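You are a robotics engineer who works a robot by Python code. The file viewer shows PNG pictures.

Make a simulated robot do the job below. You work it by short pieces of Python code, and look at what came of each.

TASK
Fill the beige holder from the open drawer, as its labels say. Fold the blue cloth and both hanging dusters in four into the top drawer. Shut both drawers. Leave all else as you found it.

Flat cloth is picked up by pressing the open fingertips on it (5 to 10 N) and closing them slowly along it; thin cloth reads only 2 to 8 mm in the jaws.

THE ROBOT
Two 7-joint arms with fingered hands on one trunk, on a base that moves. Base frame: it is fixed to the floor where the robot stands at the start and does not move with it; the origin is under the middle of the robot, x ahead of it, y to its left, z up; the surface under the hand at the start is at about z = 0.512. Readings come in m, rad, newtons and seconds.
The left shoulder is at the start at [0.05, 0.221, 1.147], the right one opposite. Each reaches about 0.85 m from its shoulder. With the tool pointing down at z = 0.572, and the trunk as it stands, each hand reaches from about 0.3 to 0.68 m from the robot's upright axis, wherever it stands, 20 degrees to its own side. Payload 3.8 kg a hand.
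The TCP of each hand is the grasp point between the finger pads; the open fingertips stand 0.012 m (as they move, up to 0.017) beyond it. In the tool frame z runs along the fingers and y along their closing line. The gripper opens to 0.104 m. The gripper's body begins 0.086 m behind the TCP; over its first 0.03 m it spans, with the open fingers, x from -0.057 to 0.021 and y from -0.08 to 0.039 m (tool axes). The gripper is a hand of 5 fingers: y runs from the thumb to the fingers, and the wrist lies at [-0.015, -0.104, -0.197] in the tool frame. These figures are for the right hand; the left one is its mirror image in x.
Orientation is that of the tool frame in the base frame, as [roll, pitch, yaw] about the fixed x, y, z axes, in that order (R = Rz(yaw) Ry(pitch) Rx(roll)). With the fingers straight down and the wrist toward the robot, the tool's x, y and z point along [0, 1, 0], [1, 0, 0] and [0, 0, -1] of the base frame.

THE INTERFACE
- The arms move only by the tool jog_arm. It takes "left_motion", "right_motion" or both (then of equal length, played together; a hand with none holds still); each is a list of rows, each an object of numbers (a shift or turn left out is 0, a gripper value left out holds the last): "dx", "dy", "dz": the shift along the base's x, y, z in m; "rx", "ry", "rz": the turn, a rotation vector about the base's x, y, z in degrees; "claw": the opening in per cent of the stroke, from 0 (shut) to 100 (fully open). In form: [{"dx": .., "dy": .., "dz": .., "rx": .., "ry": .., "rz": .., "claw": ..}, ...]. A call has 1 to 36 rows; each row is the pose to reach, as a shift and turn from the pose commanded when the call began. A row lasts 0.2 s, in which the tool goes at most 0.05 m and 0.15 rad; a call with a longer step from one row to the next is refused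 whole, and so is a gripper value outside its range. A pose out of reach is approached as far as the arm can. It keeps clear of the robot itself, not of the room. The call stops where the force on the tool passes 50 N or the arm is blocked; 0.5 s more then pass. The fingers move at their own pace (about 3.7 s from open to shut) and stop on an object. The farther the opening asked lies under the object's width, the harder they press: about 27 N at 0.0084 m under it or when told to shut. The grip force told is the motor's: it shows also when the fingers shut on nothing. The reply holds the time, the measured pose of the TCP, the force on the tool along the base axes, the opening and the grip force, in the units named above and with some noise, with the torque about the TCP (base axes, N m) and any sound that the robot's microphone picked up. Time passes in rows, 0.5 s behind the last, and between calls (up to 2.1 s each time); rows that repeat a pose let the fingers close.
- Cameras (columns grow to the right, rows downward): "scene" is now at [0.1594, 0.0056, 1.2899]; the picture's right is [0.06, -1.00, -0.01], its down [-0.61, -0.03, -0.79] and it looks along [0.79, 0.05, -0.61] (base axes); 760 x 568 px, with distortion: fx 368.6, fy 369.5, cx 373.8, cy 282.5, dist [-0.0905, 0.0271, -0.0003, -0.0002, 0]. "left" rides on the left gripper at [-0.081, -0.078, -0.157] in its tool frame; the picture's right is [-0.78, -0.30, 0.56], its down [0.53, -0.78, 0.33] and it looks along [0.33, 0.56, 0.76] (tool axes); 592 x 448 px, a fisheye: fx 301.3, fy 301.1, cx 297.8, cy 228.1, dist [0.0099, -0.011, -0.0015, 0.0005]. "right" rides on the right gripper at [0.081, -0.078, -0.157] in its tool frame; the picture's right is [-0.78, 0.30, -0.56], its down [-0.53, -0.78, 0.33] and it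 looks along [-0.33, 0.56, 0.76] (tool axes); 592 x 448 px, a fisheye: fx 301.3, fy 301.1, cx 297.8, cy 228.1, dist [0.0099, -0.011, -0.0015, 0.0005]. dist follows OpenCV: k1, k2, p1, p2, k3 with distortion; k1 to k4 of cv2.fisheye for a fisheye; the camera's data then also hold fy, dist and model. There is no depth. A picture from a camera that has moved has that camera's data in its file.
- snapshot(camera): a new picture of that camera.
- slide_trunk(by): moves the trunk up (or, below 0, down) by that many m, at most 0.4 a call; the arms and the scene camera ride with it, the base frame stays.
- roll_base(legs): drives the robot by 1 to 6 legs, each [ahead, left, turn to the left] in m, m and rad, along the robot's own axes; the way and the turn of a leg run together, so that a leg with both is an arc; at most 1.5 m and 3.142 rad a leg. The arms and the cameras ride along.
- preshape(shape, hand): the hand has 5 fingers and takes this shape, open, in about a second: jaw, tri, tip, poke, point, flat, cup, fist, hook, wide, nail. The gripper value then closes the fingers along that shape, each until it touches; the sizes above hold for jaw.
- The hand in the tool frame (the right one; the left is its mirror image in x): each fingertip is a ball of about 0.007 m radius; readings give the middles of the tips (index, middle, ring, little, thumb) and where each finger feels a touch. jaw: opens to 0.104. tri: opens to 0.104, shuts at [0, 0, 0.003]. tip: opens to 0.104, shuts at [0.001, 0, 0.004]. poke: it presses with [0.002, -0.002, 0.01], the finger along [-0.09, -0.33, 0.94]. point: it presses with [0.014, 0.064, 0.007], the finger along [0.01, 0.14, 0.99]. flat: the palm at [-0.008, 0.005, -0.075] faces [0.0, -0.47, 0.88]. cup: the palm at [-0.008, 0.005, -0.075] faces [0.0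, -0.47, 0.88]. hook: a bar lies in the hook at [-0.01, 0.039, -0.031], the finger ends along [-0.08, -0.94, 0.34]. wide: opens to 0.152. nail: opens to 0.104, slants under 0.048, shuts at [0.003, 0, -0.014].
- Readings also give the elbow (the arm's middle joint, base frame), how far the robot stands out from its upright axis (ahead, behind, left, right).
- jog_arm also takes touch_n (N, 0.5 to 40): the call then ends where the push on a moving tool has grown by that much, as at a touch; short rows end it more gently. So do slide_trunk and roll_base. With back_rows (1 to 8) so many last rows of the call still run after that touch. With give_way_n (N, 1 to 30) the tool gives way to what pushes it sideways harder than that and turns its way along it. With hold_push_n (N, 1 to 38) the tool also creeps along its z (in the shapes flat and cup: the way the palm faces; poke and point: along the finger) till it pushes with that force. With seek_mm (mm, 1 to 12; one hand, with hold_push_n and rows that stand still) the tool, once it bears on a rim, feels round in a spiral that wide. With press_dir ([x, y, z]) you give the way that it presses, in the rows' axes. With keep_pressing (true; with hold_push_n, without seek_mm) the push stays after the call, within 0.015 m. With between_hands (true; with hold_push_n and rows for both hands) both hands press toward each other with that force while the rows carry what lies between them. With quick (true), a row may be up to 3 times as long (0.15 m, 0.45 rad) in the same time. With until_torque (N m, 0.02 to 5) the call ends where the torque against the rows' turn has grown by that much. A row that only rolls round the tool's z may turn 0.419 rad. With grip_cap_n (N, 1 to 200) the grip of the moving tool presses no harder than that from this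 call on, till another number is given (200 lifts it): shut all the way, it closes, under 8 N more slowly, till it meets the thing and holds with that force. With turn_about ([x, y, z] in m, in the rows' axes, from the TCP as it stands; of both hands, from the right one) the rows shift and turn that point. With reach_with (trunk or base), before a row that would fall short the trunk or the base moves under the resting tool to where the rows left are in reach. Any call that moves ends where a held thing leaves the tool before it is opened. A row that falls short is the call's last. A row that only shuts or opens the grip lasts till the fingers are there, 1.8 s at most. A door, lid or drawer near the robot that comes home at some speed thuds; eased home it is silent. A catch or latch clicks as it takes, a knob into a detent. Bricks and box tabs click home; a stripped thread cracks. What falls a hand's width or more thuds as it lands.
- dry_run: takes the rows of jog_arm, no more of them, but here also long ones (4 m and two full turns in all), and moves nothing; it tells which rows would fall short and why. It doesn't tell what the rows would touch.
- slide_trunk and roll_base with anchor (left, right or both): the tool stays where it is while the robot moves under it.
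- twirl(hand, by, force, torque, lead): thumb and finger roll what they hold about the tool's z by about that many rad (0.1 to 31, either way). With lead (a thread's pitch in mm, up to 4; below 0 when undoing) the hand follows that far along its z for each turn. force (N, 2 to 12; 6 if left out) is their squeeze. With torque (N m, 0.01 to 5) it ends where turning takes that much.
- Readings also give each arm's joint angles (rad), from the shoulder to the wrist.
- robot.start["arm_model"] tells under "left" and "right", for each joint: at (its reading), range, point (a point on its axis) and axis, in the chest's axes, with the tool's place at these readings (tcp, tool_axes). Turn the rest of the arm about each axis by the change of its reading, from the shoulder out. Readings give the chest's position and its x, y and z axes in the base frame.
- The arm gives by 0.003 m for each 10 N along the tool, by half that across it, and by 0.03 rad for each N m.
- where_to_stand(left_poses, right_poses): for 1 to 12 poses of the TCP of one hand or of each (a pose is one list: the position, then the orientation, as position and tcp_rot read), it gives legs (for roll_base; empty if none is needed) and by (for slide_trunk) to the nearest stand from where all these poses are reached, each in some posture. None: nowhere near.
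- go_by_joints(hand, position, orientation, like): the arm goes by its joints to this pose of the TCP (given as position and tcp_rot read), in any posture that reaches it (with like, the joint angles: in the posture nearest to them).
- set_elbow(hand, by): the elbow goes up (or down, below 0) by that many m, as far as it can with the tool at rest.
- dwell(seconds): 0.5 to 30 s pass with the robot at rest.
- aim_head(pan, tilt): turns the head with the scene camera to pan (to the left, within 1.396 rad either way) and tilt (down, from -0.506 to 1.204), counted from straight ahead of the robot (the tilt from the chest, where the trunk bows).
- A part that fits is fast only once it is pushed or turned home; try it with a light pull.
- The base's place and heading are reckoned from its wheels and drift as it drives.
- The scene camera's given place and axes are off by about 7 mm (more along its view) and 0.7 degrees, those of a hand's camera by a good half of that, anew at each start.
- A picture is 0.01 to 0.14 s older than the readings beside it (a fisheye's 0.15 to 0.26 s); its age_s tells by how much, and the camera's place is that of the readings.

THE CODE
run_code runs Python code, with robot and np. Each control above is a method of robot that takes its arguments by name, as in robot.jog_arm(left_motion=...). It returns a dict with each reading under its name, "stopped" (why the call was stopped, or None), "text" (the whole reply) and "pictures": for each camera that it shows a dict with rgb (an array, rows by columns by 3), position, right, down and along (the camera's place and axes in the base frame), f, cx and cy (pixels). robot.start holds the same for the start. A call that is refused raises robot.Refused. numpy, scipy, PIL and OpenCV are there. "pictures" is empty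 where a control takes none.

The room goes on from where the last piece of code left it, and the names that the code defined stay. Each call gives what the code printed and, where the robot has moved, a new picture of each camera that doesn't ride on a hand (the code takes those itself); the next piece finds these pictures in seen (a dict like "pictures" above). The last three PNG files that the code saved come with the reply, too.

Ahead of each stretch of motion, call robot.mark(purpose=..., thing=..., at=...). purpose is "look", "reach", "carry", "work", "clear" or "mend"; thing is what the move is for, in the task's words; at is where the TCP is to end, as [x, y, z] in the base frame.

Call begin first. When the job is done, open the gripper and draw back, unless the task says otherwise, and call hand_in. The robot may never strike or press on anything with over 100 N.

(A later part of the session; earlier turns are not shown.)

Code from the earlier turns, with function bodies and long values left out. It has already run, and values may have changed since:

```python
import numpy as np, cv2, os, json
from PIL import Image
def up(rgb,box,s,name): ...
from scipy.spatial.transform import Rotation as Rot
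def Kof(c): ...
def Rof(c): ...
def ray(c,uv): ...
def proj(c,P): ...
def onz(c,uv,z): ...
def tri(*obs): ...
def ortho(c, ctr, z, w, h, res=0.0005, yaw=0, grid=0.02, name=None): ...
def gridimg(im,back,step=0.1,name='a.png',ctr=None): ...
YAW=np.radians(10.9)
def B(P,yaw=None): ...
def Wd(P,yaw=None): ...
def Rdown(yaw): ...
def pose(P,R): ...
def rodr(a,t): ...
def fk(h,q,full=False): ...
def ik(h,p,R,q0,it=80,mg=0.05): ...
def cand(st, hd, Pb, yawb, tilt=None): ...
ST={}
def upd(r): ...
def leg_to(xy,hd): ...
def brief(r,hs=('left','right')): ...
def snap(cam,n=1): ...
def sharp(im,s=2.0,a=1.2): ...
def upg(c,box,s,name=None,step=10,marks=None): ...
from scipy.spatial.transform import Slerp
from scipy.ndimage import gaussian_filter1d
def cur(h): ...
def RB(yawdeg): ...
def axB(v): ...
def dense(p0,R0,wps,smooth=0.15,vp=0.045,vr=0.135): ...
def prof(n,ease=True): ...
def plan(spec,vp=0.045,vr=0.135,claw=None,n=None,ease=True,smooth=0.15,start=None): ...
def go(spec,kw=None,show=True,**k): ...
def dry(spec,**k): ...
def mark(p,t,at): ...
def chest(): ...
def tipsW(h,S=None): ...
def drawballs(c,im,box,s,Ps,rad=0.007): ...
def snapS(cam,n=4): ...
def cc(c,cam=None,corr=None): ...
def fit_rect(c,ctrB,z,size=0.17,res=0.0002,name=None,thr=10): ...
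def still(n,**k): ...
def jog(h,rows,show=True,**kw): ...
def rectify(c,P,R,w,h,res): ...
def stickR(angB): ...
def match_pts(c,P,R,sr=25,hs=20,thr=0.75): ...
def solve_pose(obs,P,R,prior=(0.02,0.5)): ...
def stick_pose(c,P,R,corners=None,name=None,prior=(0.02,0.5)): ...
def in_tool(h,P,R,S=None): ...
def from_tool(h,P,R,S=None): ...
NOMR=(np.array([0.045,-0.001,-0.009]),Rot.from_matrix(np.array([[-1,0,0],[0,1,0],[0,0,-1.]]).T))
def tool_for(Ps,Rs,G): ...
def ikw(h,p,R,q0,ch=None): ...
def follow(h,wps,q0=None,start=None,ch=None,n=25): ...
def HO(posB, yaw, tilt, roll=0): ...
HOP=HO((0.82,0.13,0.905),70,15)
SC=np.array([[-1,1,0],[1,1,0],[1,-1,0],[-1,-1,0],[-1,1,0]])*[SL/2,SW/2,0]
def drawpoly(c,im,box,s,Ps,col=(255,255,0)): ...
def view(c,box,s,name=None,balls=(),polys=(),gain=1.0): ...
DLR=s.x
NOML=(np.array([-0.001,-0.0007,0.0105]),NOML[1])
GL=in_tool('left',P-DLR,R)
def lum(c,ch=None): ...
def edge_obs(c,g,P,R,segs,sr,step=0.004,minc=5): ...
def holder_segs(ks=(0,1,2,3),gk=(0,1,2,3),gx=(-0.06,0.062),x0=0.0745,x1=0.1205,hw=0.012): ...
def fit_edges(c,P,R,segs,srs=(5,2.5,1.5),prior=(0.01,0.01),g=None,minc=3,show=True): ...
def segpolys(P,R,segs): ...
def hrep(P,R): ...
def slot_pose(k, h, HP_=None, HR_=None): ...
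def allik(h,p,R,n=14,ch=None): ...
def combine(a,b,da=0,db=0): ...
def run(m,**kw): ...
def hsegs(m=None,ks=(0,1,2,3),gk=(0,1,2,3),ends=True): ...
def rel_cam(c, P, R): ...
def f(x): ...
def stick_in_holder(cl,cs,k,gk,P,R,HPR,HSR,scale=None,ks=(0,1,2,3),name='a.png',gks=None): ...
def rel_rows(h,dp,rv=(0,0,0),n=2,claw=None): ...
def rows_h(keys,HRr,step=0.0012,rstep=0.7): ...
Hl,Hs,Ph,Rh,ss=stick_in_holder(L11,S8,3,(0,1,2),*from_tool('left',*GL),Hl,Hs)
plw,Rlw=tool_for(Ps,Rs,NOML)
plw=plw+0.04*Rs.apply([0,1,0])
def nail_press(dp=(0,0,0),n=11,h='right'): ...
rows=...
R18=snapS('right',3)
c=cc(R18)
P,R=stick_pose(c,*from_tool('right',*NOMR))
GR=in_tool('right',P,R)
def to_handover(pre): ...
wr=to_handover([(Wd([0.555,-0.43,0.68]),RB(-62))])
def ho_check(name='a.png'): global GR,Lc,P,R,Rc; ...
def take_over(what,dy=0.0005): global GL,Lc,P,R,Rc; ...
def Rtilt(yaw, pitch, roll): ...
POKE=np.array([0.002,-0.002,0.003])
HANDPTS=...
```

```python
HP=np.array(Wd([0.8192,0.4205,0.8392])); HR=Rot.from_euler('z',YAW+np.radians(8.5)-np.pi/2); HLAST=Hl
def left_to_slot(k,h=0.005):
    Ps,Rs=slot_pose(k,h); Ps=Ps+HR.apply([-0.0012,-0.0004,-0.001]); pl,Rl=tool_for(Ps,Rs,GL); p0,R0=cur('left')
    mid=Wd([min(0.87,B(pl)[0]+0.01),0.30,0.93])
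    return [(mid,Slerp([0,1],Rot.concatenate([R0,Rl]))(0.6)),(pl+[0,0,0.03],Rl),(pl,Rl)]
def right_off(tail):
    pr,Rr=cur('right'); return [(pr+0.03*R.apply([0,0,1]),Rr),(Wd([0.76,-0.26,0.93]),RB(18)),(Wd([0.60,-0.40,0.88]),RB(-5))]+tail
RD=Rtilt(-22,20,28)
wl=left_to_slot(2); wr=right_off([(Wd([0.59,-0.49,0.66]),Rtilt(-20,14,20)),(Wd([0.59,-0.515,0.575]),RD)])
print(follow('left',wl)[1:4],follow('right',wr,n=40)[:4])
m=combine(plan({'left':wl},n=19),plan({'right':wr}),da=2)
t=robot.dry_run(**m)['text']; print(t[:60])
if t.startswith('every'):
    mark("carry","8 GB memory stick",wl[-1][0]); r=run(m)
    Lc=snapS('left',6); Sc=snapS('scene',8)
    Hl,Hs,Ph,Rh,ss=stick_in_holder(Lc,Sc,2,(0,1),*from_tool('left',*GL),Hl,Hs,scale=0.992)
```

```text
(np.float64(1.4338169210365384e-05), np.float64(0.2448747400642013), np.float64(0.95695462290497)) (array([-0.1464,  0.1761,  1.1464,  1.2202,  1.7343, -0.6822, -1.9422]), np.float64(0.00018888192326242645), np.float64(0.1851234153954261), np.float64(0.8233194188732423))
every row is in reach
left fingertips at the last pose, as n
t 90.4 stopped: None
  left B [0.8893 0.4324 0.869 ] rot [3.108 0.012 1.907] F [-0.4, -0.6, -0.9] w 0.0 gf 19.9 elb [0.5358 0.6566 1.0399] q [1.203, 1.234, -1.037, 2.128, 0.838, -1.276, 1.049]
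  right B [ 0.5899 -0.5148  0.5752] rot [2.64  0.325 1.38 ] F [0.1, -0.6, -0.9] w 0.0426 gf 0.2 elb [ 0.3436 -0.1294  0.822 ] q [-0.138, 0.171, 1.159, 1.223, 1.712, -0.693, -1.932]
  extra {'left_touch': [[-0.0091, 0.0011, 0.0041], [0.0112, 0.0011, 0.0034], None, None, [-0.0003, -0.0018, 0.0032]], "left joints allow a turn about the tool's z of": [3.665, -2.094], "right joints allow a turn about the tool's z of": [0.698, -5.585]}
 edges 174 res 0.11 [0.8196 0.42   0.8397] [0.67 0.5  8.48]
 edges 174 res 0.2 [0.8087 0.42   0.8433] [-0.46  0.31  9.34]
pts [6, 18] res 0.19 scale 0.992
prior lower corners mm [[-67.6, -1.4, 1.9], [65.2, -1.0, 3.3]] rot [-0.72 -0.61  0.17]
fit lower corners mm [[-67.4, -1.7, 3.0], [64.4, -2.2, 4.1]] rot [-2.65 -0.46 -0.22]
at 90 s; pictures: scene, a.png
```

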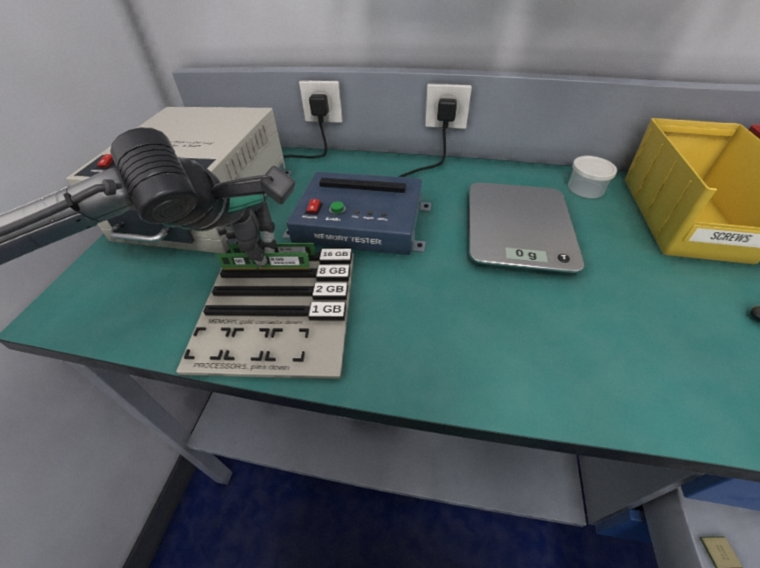

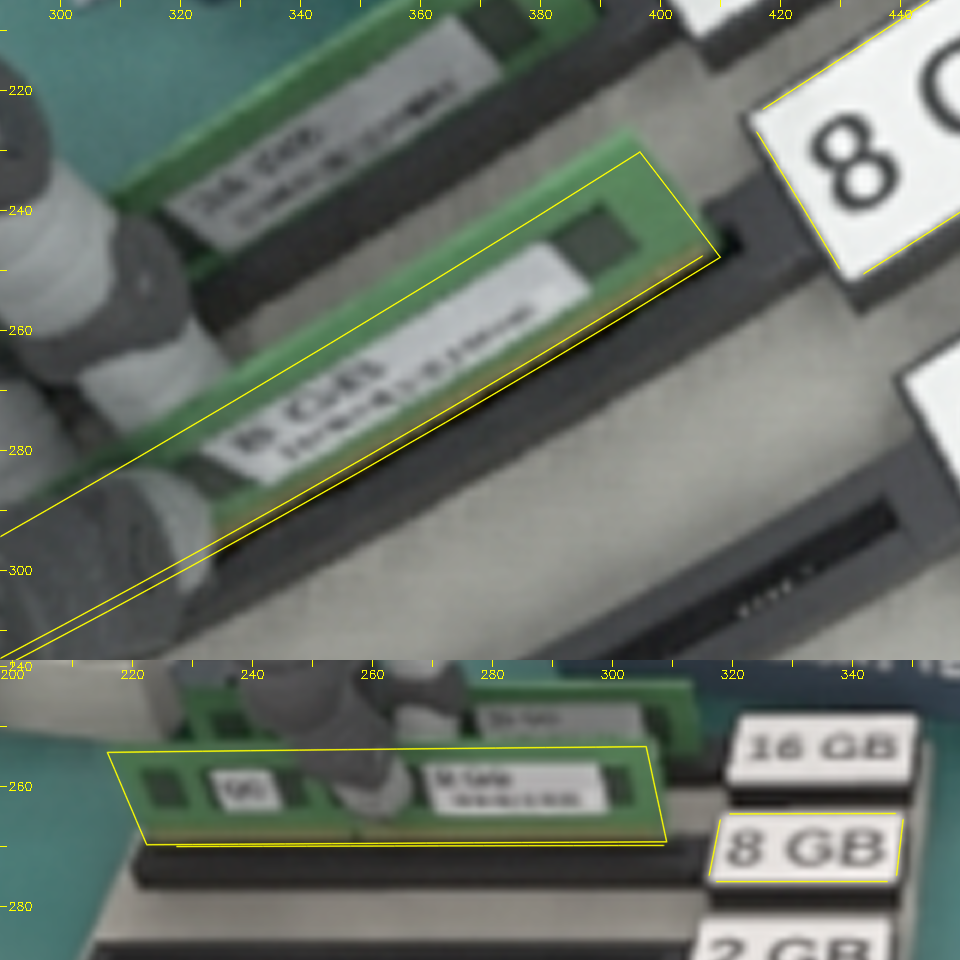

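```python
def insert(k,gk,dx,dy,yaw,tilt,h,what):
    global Hl,Hs,Ph,Rh,Lc,Sc
    z0=ST['left_position'][2]; dz=0.0038-h; mark("work",what+" into its slot",np.array(ST['left_position'])-[0,0,0.0105+h])
    rows=rows_h([(dx,dy,min(dz,0.001),0,2+tilt,yaw),(dx,dy,dz-0.0045,0,2+tilt,yaw),(dx,dy,dz-0.007,0,tilt,yaw),(dx,dy,dz-0.016,0,tilt,yaw)],HR)
    r=jog('left',rows,touch_n=3); print(len(rows),'sank',z0-r['left_position'][2],'expected',h+0.0103,r['left_torque'])
    Lc=snapS('left',4); Sc=snapS('scene',6)
    Hl,Hs,Ph,Rh,ss=stick_in_holder(Lc,Sc,k,gk,*from_tool('left',*GL),Hl,Hs,scale=0.992)
insert(2,(0,1),0.0011,0.0011,0.2,0.35,0.0035,"8 GB memory stick")
```

```text
t 93.6 stopped: stopped in row 14 (left hand): the force on the tool changed by as much as was asked; the commanded pose now lies on the row's line, as far along as the tool got
  left B [0.8909 0.4317 0.863 ] rot [3.107 0.005 1.906] F [0.1, 0.3, 1.6] w 0.0 gf 20.4 elb [0.5376 0.6552 1.037 ] q [1.192, 1.22, -1.042, 2.119, 0.817, -1.274, 1.051]
  extra {'left_touch': [[-0.0079, 0.0007, 0.0029], [0.0077, 0.0008, 0.0026], None, None, [0.0, -0.0014, 0.0026]], "left joints allow a turn about the tool's z of": [3.665, -2.094], 'stopped in row 14 (left hand)': "the force on the tool changed by as much as was asked; the commanded pose now lies on the row's line, as far along as the tool got"}
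19 sank 0.006000000000000005 expected 0.0138 [-0.01, 0.04, -0.01]
 edges 174 res 0.11 [0.8194 0.4204 0.8394] [0.75 0.31 8.43]
 edges 174 res 0.11 [0.8089 0.42   0.8431] [-0.38  0.34  9.33]
pts [6, 16] res 0.19 scale 0.992
prior lower corners mm [[-66.5, 0.2, -3.2], [66.3, 0.5, -3.2]] rot [-0.74 -0.02  0.16]
fit lower corners mm [[-66.4, 3.0, -2.4], [65.1, -3.7, -1.7]] rot [-1.43 -0.28 -2.93]
at 94 s; pictures: scene, a.png
```

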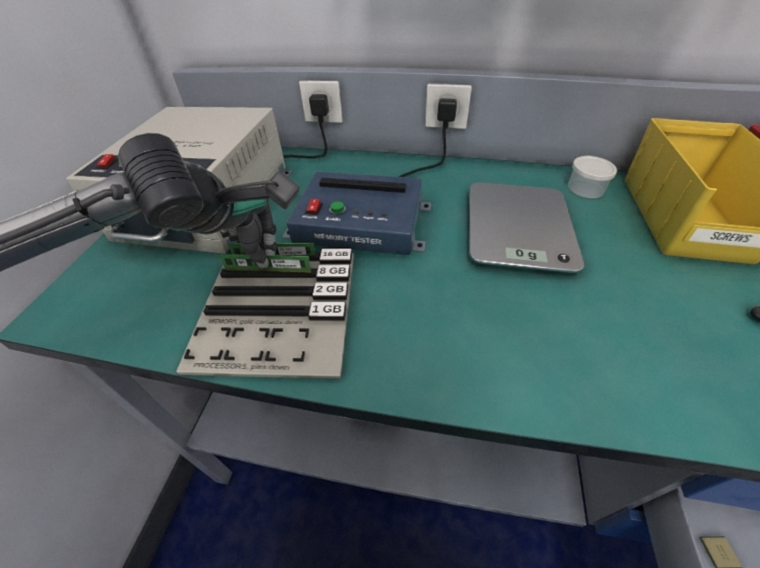

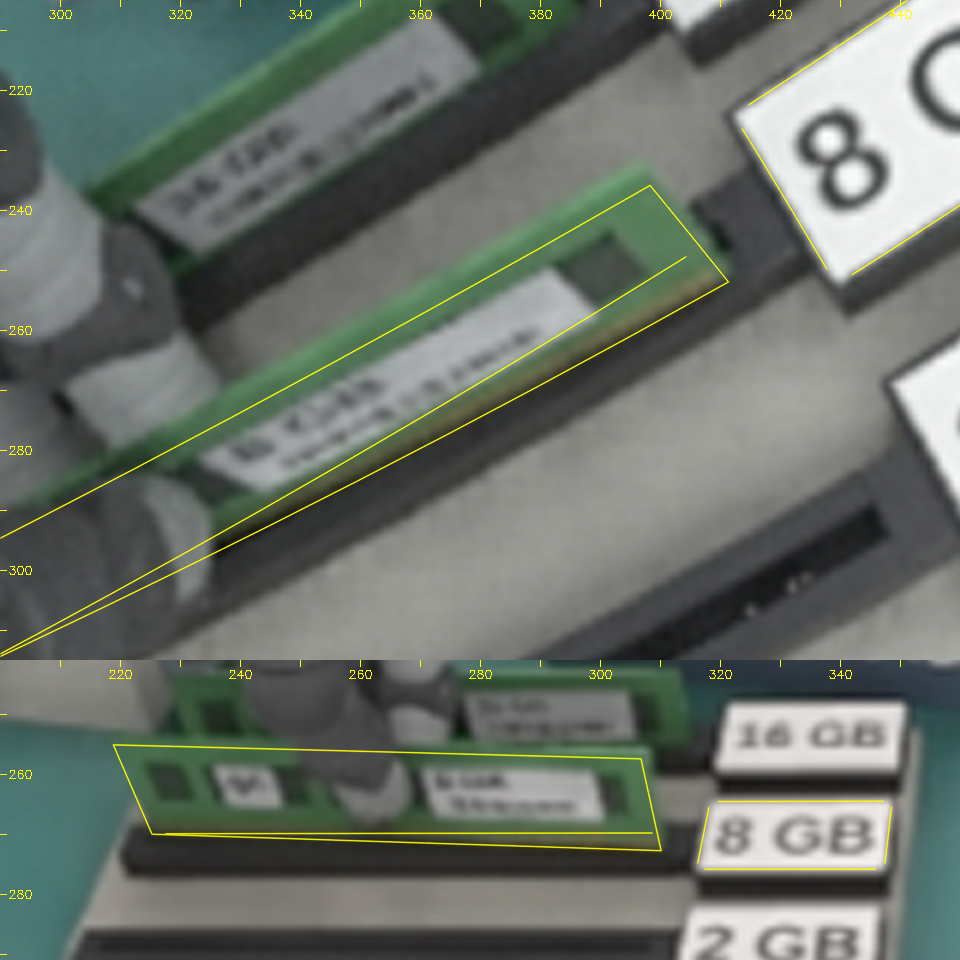

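```python
mark("mend","8 GB memory stick",ST['left_position'])
r=jog('left',rows_h([(0,0,0.0025,0,0,0),(0.0004,-0.0004,0.0025,0,0.2,3.0)],HR,step=0.003,rstep=1.6))
def look_slot(k,gk,n=3):
    global Hl,Hs,Ph,Rh,Lc,Sc
    Lc=snapS('left',n); Sc=snapS('scene',n+1)
    Hl,Hs,Ph,Rh,ss=stick_in_holder(Lc,Sc,k,gk,*from_tool('left',*GL),Hl,Hs,scale=0.992)
GL=(GL[0]+[0,0,-0.001],Rot.from_rotvec([0,0,np.radians(2.5)])*GL[1])
look_slot(2,(0,1)); look_slot(2,(0,1))
```

```text
t 94.7 stopped: None
  left B [0.8899 0.4311 0.8651] rot [3.108 0.007 1.956] F [-0.1, 0.1, 0.1] w 0.0 gf 19.8 elb [0.5412 0.6537 1.0351] q [1.196, 1.206, -1.038, 2.124, 0.799, -1.319, 1.101]
  extra {'left_touch': [[-0.0106, 0.0, 0.0032], [0.0079, 0.0019, 0.0049], None, None, [-0.0009, -0.0018, 0.0031]], "left joints allow a turn about the tool's z of": [3.665, -2.094]}
 edges 174 res 0.07 [0.8193 0.42   0.8389] [0.74 0.1  8.42]
 edges 174 res 0.2 [0.8092 0.4202 0.8427] [-0.36  0.31  9.34]
pts [4, 19] res 0.19 scale 0.992
prior lower corners mm [[-66.3, -1.2, 0.6], [66.5, 0.0, 0.2]] rot [-0.78  0.16  0.53]
fit lower corners mm [[-64.9, -4.4, -0.5], [66.6, 3.0, -1.0]] rot [-3.41  0.16  3.23]
 edges 174 res 0.07 [0.8193 0.42   0.839 ] [0.73 0.15 8.43]
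 edges 174 res 0.2 [0.8093 0.4203 0.8426] [-0.33  0.29  9.32]
pts [4, 19] res 0.17 scale 0.992
prior lower corners mm [[-66.3, -1.2, 0.5], [66.5, 0.0, 0.2]] rot [-0.76  0.12  0.52]
fit lower corners mm [[-65.0, -4.3, -0.5], [66.5, 3.1, -1.1]] rot [-3.17  0.17  3.24]
at 95 s; pictures: scene, a.png
```

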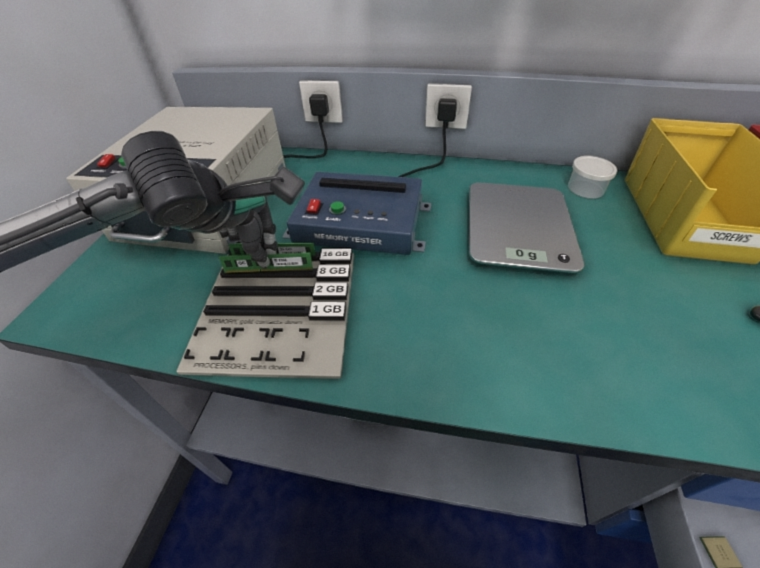

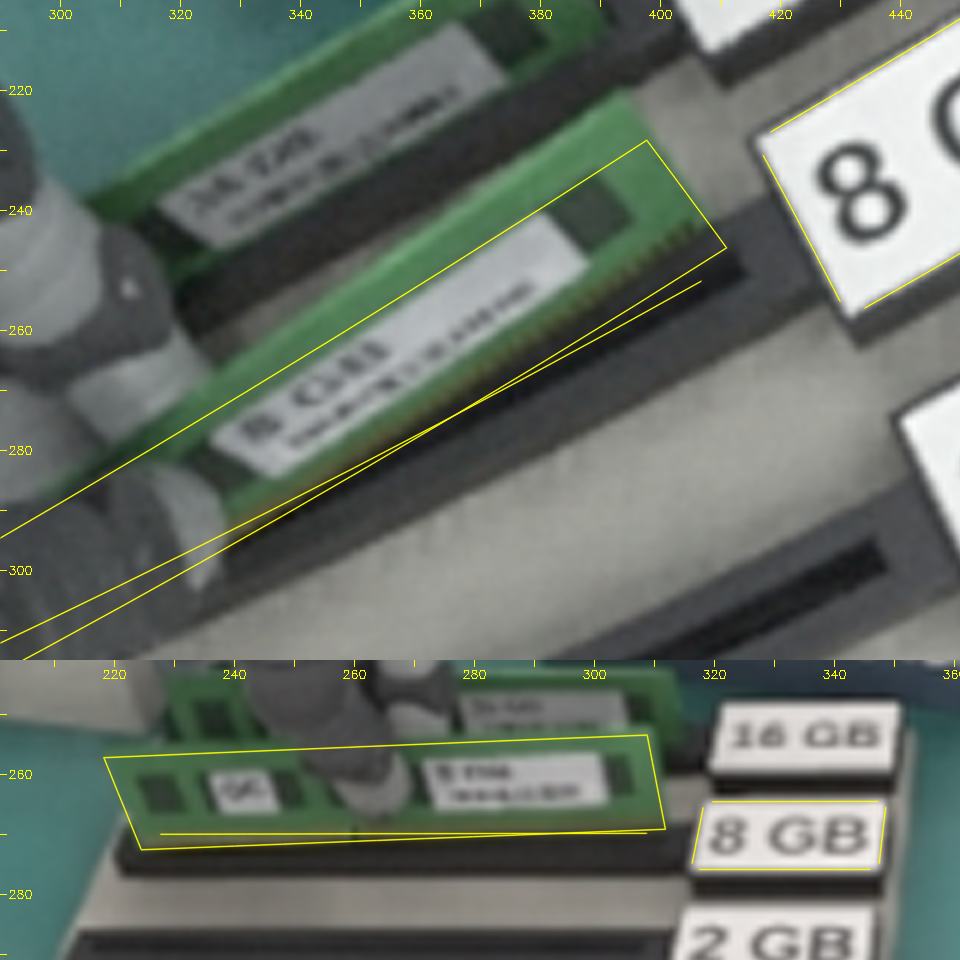

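```python
def top_edge(c):
    # line of the stick's far top edge in the left picture: rows at two columns
    g=c['rgb'].astype(float); sc=cv2.GaussianBlur(g[...,1]-0.5*(g[...,0]+g[...,2]),(0,0),0.7); out=[]
    for x in (345,385):
        y0=int(285-(x-300)*0.64)-10; col=sc[y0:y0+26,x]; d=np.gradient(gaussian_filter1d(np.interp(np.arange(0,25,.1),np.arange(26),col),6)); out.append(y0+np.argmax(d)*.1)
    return np.round(out,1)
print(top_edge(Lc))
r=jog('left',still(3,claw=0),grip_cap_n=200); print(top_edge(snap('left',1)),r['left_fingertips'])
for i in range(3):
    r=upd(robot.dwell(seconds=0.5)); print(top_edge(snap('left',1)),r['left_grip_force'],r['left_fingertips'][:2],r['left_fingertips'][4])
look_slot(2,(0,1))
```

```text
[253.7 225.6]
t 95.5 stopped: None
  left B [0.8901 0.431  0.8652] rot [3.108 0.005 1.955] F [-0.3, 0.1, 0.3] w 0.0 gf 26.8 elb [0.5412 0.6537 1.0351] q [1.196, 1.206, -1.04, 2.124, 0.799, -1.319, 1.101]
  extra {'left_mean force': [-0.26, 0.22, 0.14], 'left_touch': [[-0.0107, 0.0001, 0.0036], [0.0098, 0.0028, 0.0033], None, None, [-0.0011, -0.004, 0.0029]], 'right_mean force': [-0.07, -0.83, -1.04], "left joints allow a turn about the tool's z of": [3.665, -2.094]}
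[261.  239.1] [[-0.0102, 0.0048, 0.0031], [0.008, 0.0062, 0.0046], [0.0249, -0.0059, -0.0658], [0.0373, -0.0051, -0.0707], [-0.0004, -0.0065, 0.0036]]
[260.6 240. ] 27.6 [[-0.0102, 0.0048, 0.0031], [0.008, 0.0062, 0.0046]] [-0.0004, -0.0065, 0.0036]
[261.  239.8] 27.3 [[-0.0102, 0.0048, 0.0031], [0.008, 0.0062, 0.0046]] [-0.0004, -0.0065, 0.0036]
[260.9 239.7] 26.8 [[-0.0102, 0.0048, 0.0031], [0.008, 0.0062, 0.0046]] [-0.0004, -0.0065, 0.0036]
 edges 174 res 0.09 [0.8194 0.4201 0.8393] [0.7  0.21 8.43]
 edges 174 res 0.19 [0.8094 0.4202 0.8425] [-0.31  0.31  9.31]
pts [8, 18] res 0.2 scale 0.992
prior lower corners mm [[-66.1, -1.2, 0.4], [66.7, -0.1, 0.0]] rot [-0.74  0.16  0.46]
fit lower corners mm [[-64.1, 0.2, -2.4], [67.5, -4.4, 1.5]] rot [-5.49 -1.57 -2.08]
at 97 s; pictures: scene, a.png
```

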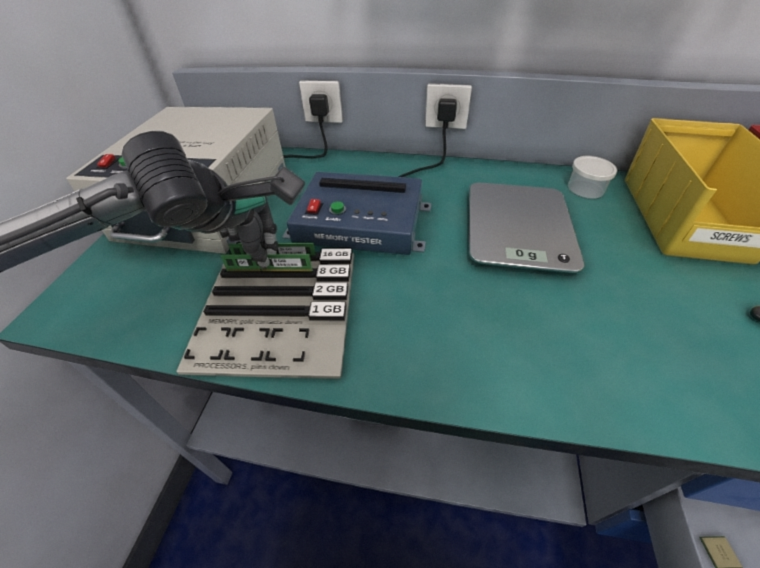

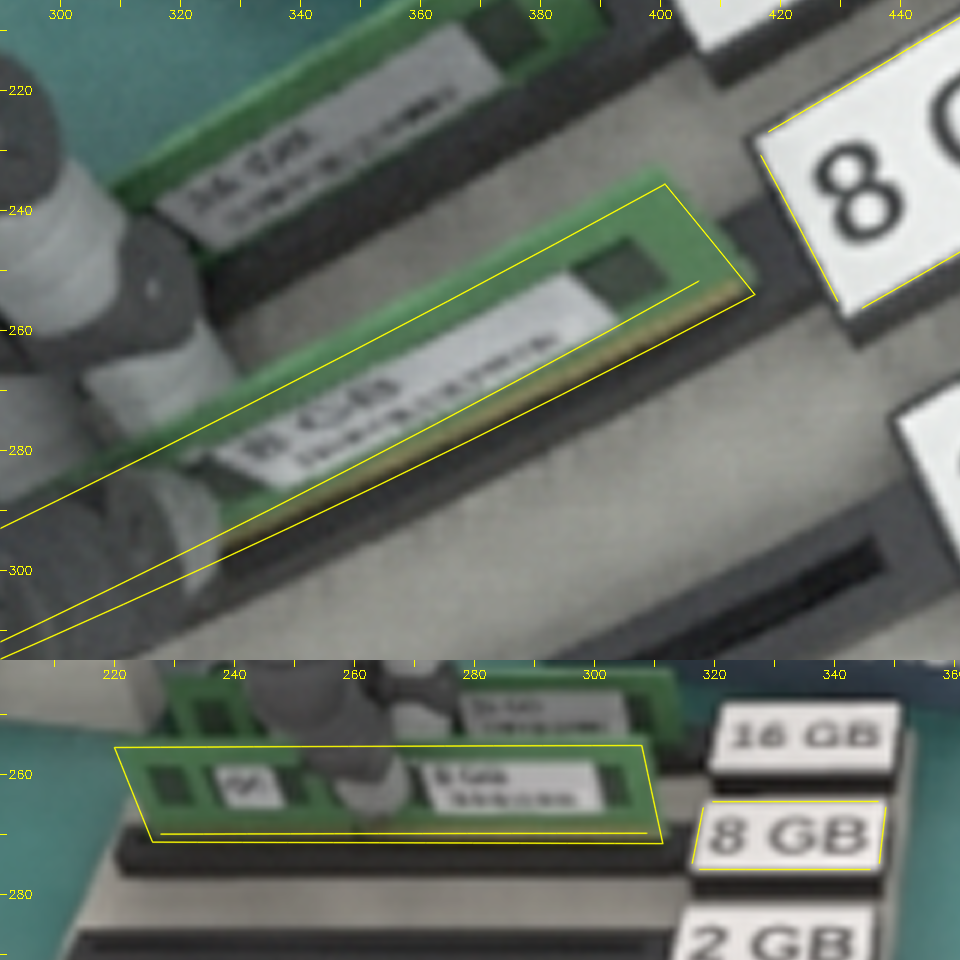

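```python
def set_GL():
    global GL
    GL=in_tool('left',Hl[0]+Hl[1].apply(Ph),Hl[1]*Rh)
set_GL()
r=jog('left',rows_h([(-0.0010,0.0011,0.002,0,1.5,2.2)],HR,step=0.002,rstep=1.4))
look_slot(2,(0,1)); print(top_edge(Lc))
```

```text
t 97.8 stopped: None
  left B [0.8915 0.4319 0.8669] rot [ 3.108 -0.023  1.994] F [0.2, 0.3, -0.1] w 0.0 gf 27.3 elb [0.5495 0.6489 1.0321] q [1.21, 1.173, -1.045, 2.117, 0.77, -1.389, 1.127]
  extra {'left_touch': [[-0.0079, 0.001, 0.0024], [0.0084, 0.0009, 0.0028], None, None, [-0.0008, -0.002, 0.0033]], "left joints allow a turn about the tool's z of": [3.84, -1.92]}
 edges 174 res 0.08 [0.8205 0.4195 0.8391] [0.62 0.87 9.58]
 edges 174 res 0.19 [0.8097 0.4202 0.8422] [-0.29  0.31  9.33]
pts [8, 19] res 0.21 scale 0.992
prior lower corners mm [[-65.4, -0.4, 0.5], [67.3, -2.5, 2.2]] rot [-5.51 -0.67 -0.96]
fit lower corners mm [[-64.4, -3.6, 3.0], [67.3, -0.4, 3.2]] rot [-4.99 -0.13  1.38]
[259.  235.9]
at 98 s; pictures: scene, a.png
```

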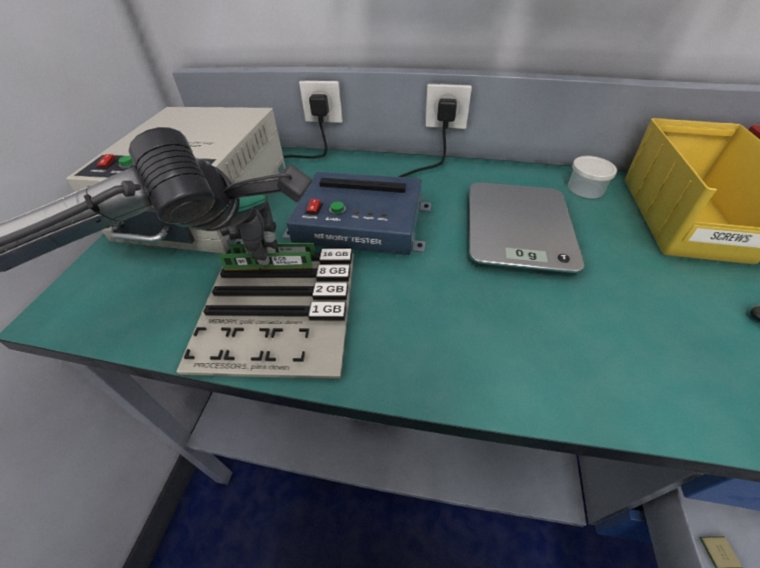

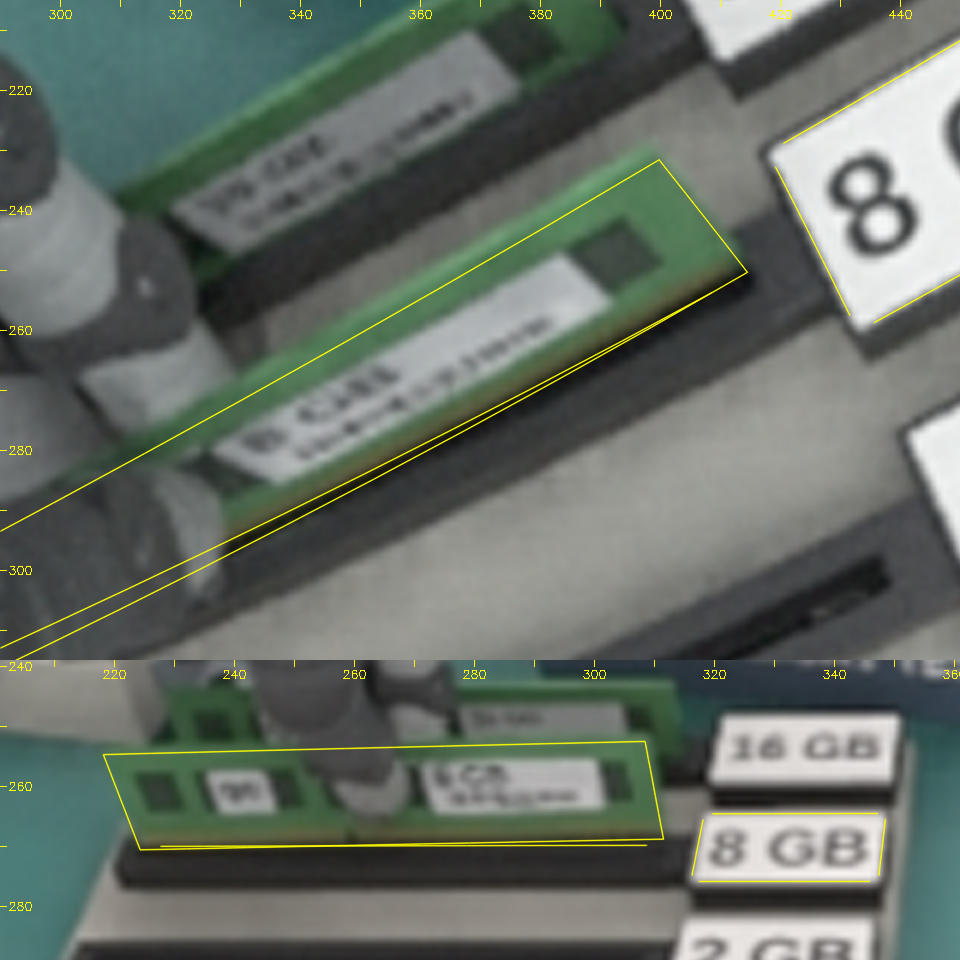

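```python
set_GL()
z0=ST['left_position'][2]; mark("work","8 GB memory stick into its slot",np.array(ST['left_position'])-[0,0,0.013])
k1=(-0.0011,0.0009,-0.002,0,0.4,-1.3)
rows=rows_h([k1,k1[:2]+(-0.0155,0,0.1,-1.3)],HR,step=0.0014,rstep=0.8)
r=jog('left',rows,touch_n=2.5); print(len(rows),'sank',z0-r['left_position'][2])
look_slot(2,(0,1)); print(top_edge(Lc))
```

```text
t 99.6 stopped: stopped in row 6 (left hand): the force on the tool changed by as much as was asked; the commanded pose now lies on the row's line, as far along as the tool got
  left B [0.8919 0.4332 0.8632] rot [ 3.106 -0.031  1.977] F [0.5, 0.3, 1.4] w 0.0 gf 26.8 elb [0.5487 0.649  1.032 ] q [1.203, 1.175, -1.049, 2.114, 0.764, -1.374, 1.108]
  extra {'left_touch': [[-0.0077, 0.0016, 0.004], [0.0098, 0.0006, 0.0024], None, None, [-0.0006, -0.0017, 0.0027]], "left joints allow a turn about the tool's z of": [3.84, -2.269], 'stopped in row 6 (left hand)': "the force on the tool changed by as much as was asked; the commanded pose now lies on the row's line, as far along as the tool got"}
12 sank 0.0037000000000000366
 edges 174 res 0.09 [0.8194 0.4202 0.8393] [0.71 0.21 8.44]
 edges 174 res 0.19 [0.8095 0.4203 0.8424] [-0.27  0.3   9.31]
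pts [7, 18] res 0.18 scale 0.992
prior lower corners mm [[-66.8, -2.2, 0.2], [65.9, 1.4, -2.3]] rot [-4.99  1.    1.58]
fit lower corners mm [[-66.4, -4.9, -2.0], [64.8, 6.5, -2.5]] rot [-4.16  0.06  4.96]
[254.3 227.2]
at 100 s; pictures: scene, a.png
```

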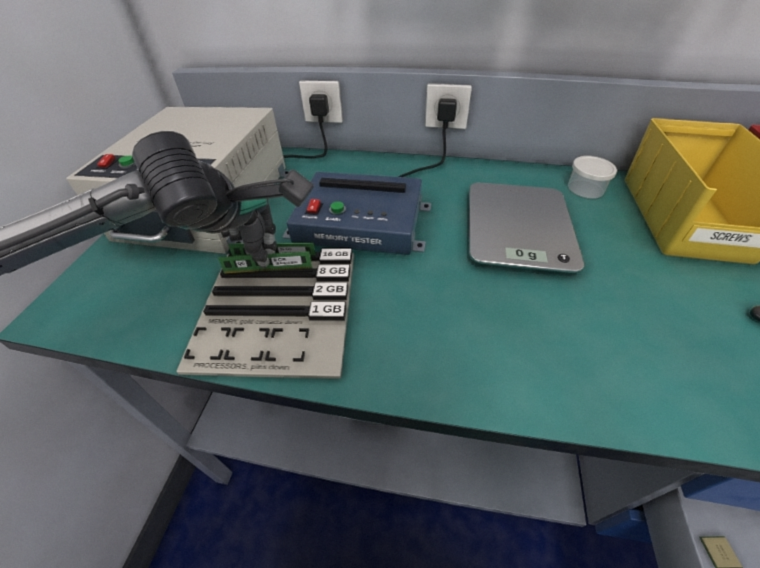

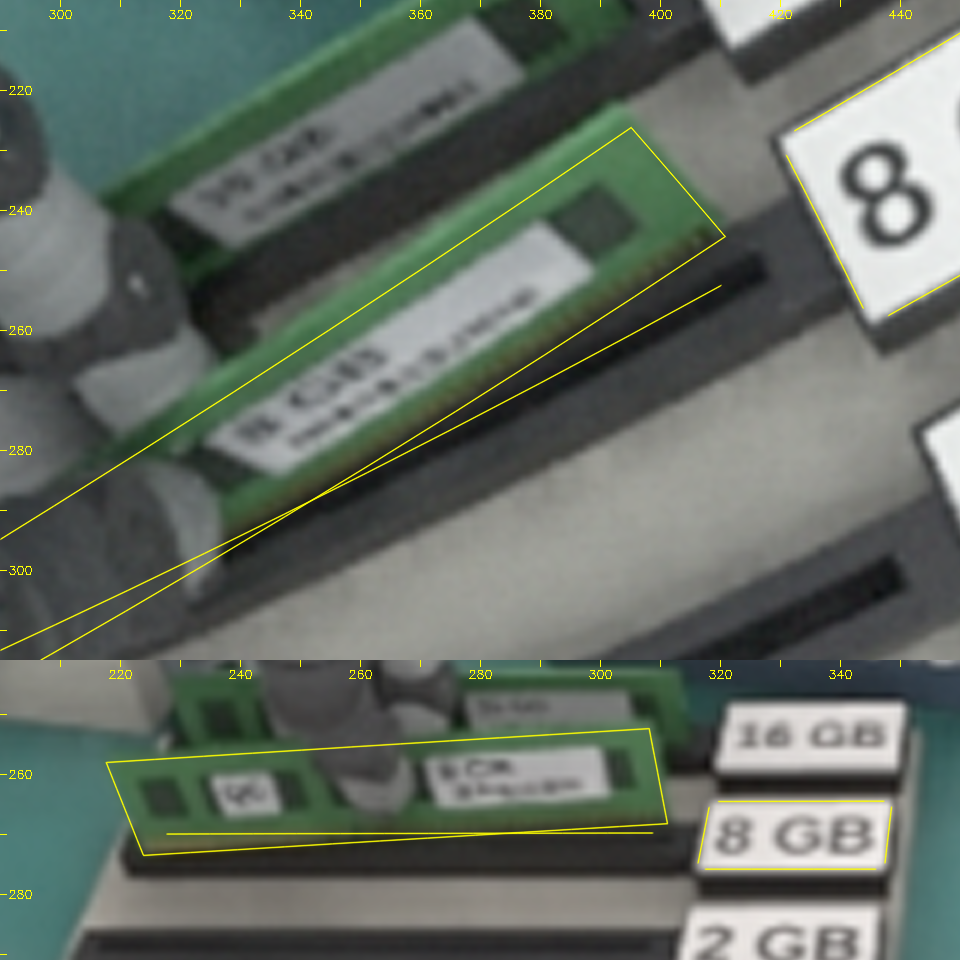

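```python
set_GL(); z0=ST['left_position'][2]; mark("mend","8 GB memory stick into its slot",np.array(ST['left_position'])-[0,0,0.009])
rows=rows_h([(0.0007,-0.0016,0,0,0,-1.5),(0.0007,-0.0016,0,0,0,-7.0)],HR,step=0.001,rstep=0.5); rows+=[dict(rows[-1]) for _ in range(4)]
r=jog('left',rows,hold_push_n=2,press_dir=[0,0,-1]); print(len(rows),'sank',z0-r['left_position'][2],r['left_torque'])
GL=(GL[0],Rot.from_rotvec([0,0,np.radians(-2)])*GL[1])
look_slot(2,(0,1)); print(top_edge(Lc))
```

```text
t 103.4 stopped: None
  left B [0.8907 0.4325 0.8575] rot [ 3.107 -0.026  1.855] F [0.0, -0.1, 0.5] w 0.0 gf 27.2 elb [0.5376 0.6551 1.035 ] q [1.178, 1.22, -1.044, 2.115, 0.81, -1.257, 0.993]
  extra {'left_mean force': [0.07, -0.2, 0.12], 'left_touch': [[-0.0088, 0.0015, 0.0043], [0.0079, 0.0004, 0.0032], None, None, [-0.0006, -0.0022, 0.0025]], 'right_mean force': [0.05, -0.72, -1.2], "left joints allow a turn about the tool's z of": [3.665, -2.094]}
18 sank 0.005699999999999927 [-0.03, 0.08, 0.03]
 edges 171 res 0.08 [0.8194 0.4201 0.8375] [0.75 0.06 8.44]
 edges 174 res 0.2 [0.8096 0.4202 0.8423] [-0.23  0.32  9.28]
pts [6, 19] res 0.19 scale 0.992
prior lower corners mm [[-66.7, -0.7, -6.3], [66.1, -0.8, -6.2]] rot [-4.19 -0.02 -0.04]
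fit lower corners mm [[-67.7, -0.3, -5.0], [63.9, 0.2, -11.6]] rot [-4.32  2.88  0.32]
[254.  226.7]
at 103 s; pictures: scene, a.png
```

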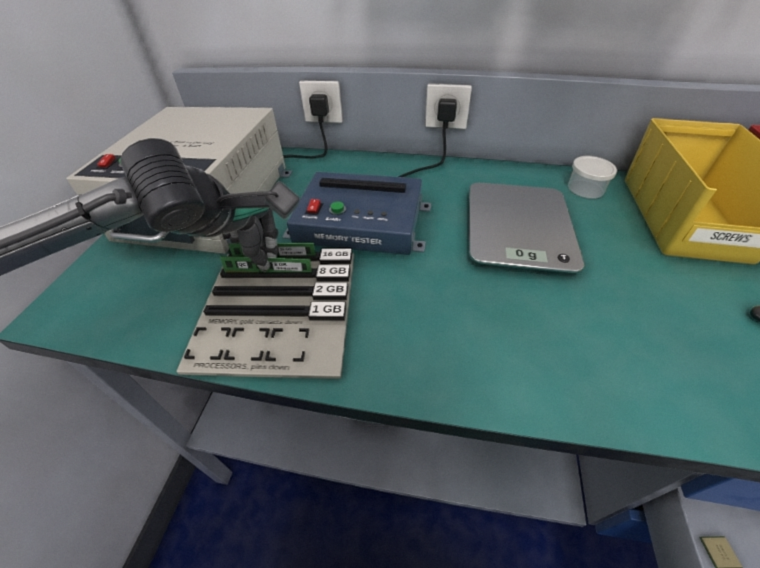

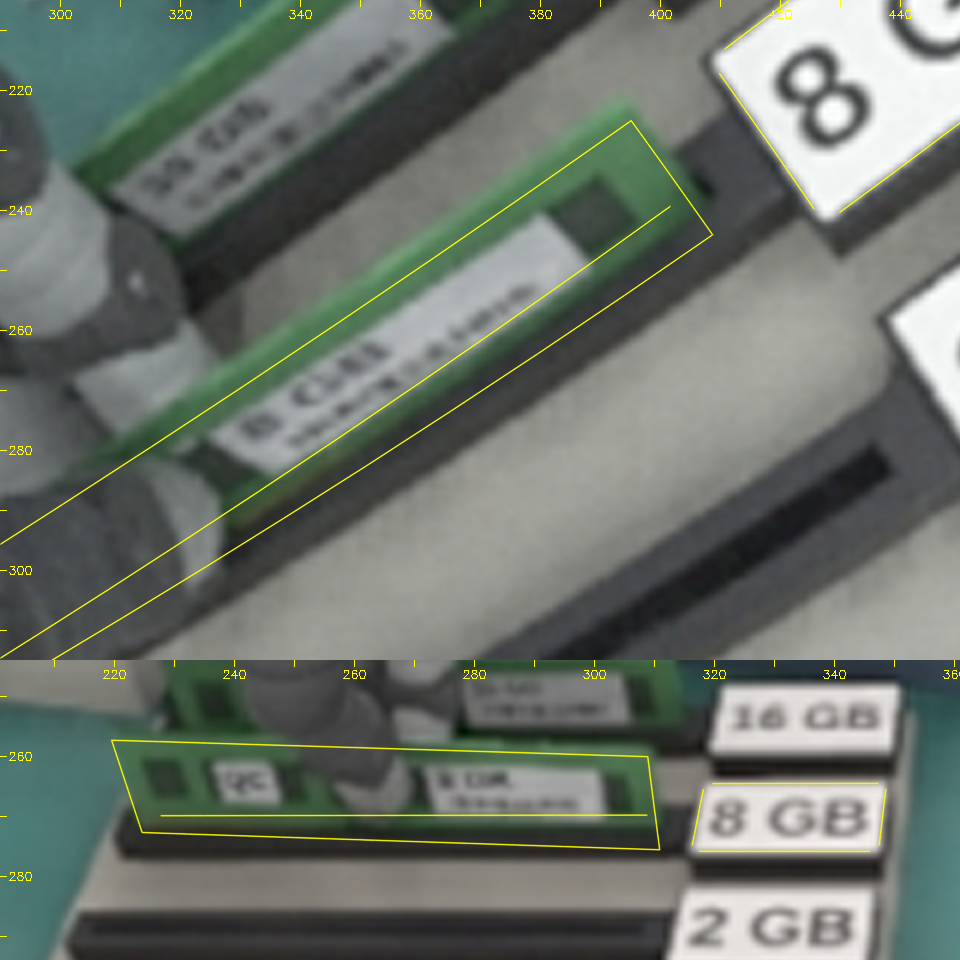

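```python
set_GL(); z0=ST['left_position'][2]
rows=rows_h([(0.0006,0,0,0,-0.8,0.8),(0.0006,0,-0.002,0,-2.6,0.8),(0.0006,0,-0.006,0,-2.6,0.8)],HR,step=0.0009,rstep=0.6)
r=jog('left',rows,touch_n=4); print(len(rows),'sank',z0-r['left_position'][2],r['left_torque'])
look_slot(2,(0,1)); view(cc(Sc),(205,235,335,285),9,'b.png',gain=1.4);
```

```text
t 106.1 stopped: stopped in row 10 (left hand): the force on the tool changed by as much as was asked; the commanded pose now lies on the row's line, as far along as the tool got
  left B [0.8909 0.431  0.8542] rot [3.103 0.018 1.867] F [0.0, -0.5, 1.3] w 0.0 gf 26.3 elb [0.5321 0.6572 1.0362] q [1.157, 1.237, -1.035, 2.115, 0.819, -1.211, 1.019]
  extra {'left_touch': [[-0.0076, 0.0015, 0.0035], [0.0108, 0.0013, 0.003], None, None, [-0.0006, -0.0017, 0.0031]], "left joints allow a turn about the tool's z of": [3.665, -2.094], 'stopped in row 10 (left hand)': "the force on the tool changed by as much as was asked; the commanded pose now lies on the row's line, as far along as the tool got"}
10 sank 0.0033000000000000806 [0.02, 0.01, 0.03]
 edges 172 res 0.09 [0.8194 0.42   0.8388] [0.79 0.12 8.47]
 edges 174 res 0.11 [0.8093 0.4201 0.8426] [-0.23  0.33  9.29]
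pts [7, 16] res 0.19 scale 0.992
prior lower corners mm [[-65.7, -1.2, -12.8], [67.1, 0.9, -13.5]] rot [-4.27  0.27  0.91]
fit lower corners mm [[-65.7, -2.0, -11.1], [66.0, -0.4, -11.5]] rot [-5.37  0.16  0.67]
at 106 s; pictures: scene, a.png, b.png
```

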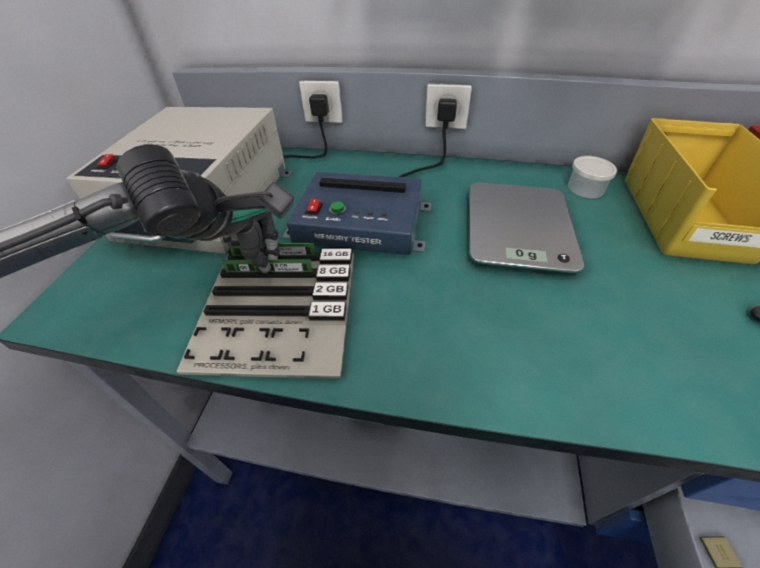

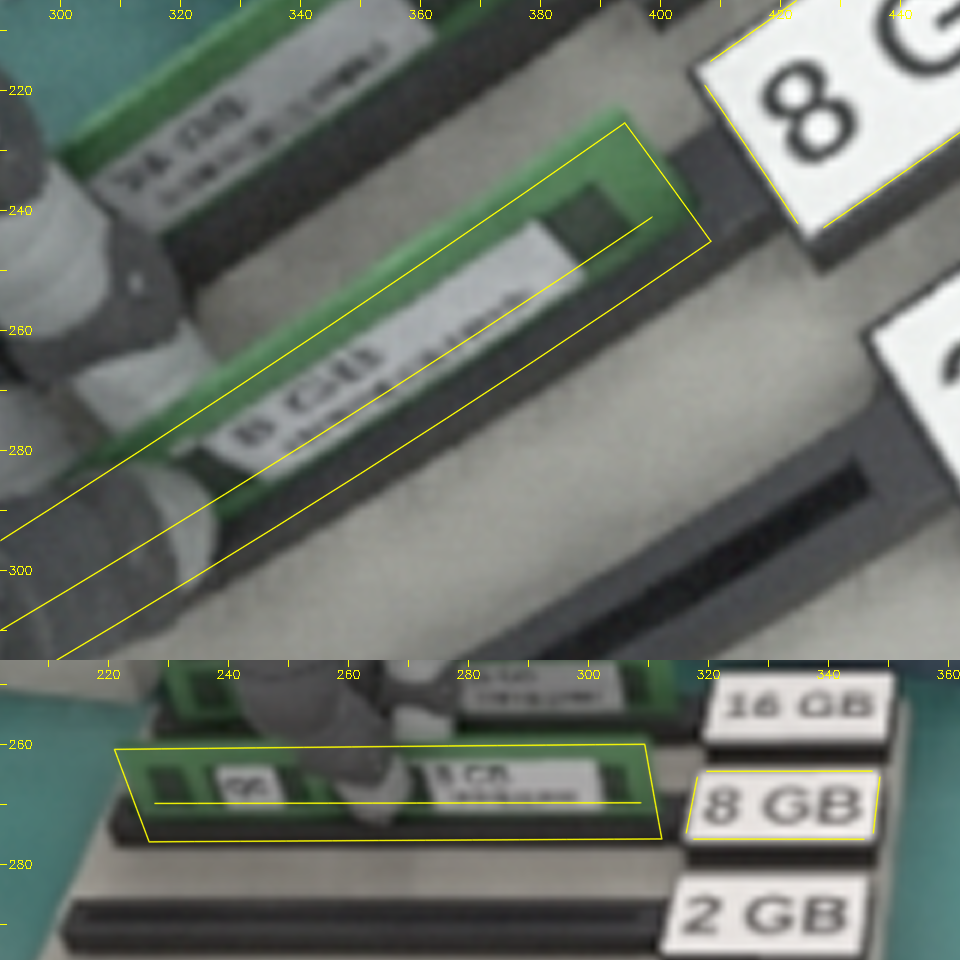

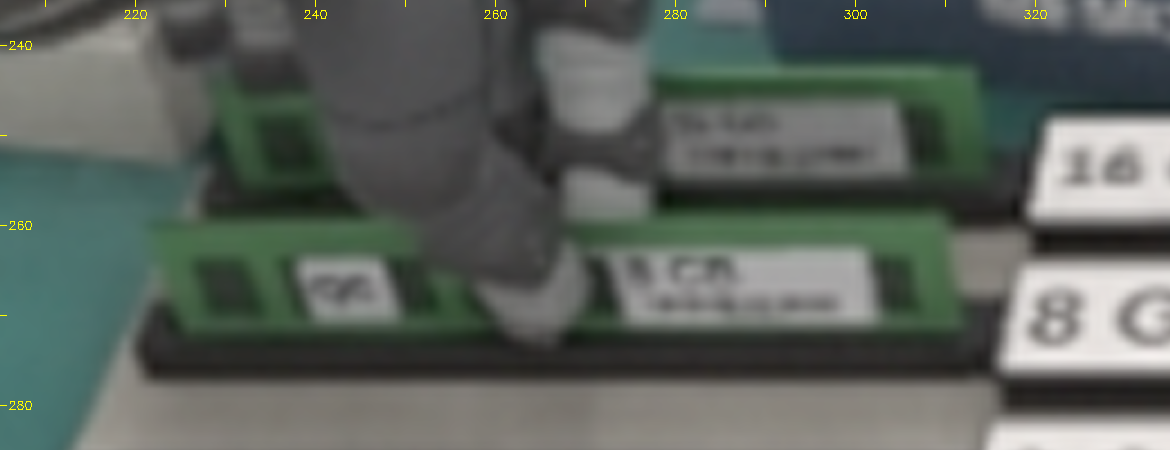

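```python
def left_release(what,to_wait=True):
    mark("clear",what,plw); p0,R0=cur('left')
    wl=[(p0+[0,0,0.05],R0),(Wd([min(0.87,B(p0)[0]+0.01),0.30,0.94]),Slerp([0,1],Rot.concatenate([R0,Rlw]))(0.4)),(plw,Rlw)]
    rows=[dict(dx=0.0,claw=13)]+plan({'left':wl},claw={'left':13})['left_motion']
    for x in rows[5:]: x['claw']=24
    return jog('left',rows)
r=left_release("8 GB memory stick")
mark("reach","2 GB memory stick",Wd([0.594,-0.54,0.52]))
r=upd(robot.preshape(shape='poke',hand='right')); print(r['right_fingertips'],r['right_grip_width'])
Rc=snapS('right',4); c=cc(Rc); print(B(tipsW('right')))
a=view(c,(0,0,592,448),1.6,None,tipsW('right'),gain=1.2); Image.fromarray(a).save('a.png')
```

```text
t 110.5 stopped: None
  left B [0.8357 0.1771 0.9167] rot [-1.833  0.     2.983] F [-0.4, -0.2, -0.9] w 0.0245 gf 0.0 elb [0.6408 0.5356 0.956 ] q [1.127, 0.593, -0.785, 1.702, 1.648, -1.635, 2.15]
  extra {"left joints allow a turn about the tool's z of": [4.363, -1.571]}
[[0.002, 0.0055, 0.0043], [-0.0095, -0.0032, -0.0455], [-0.025, -0.0071, -0.0514], [-0.0373, -0.0074, -0.0547], [0.0102, 0.002, -0.0393]] 0.0
[[ 0.5965 -0.5157  0.5739]
 [ 0.5679 -0.502   0.6149]
 [ 0.557  -0.5122  0.6231]
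 [ 0.5513 -0.5215  0.6297]
 [ 0.5815 -0.4884  0.6057]]
at 112 s; pictures: scene, a.png
```

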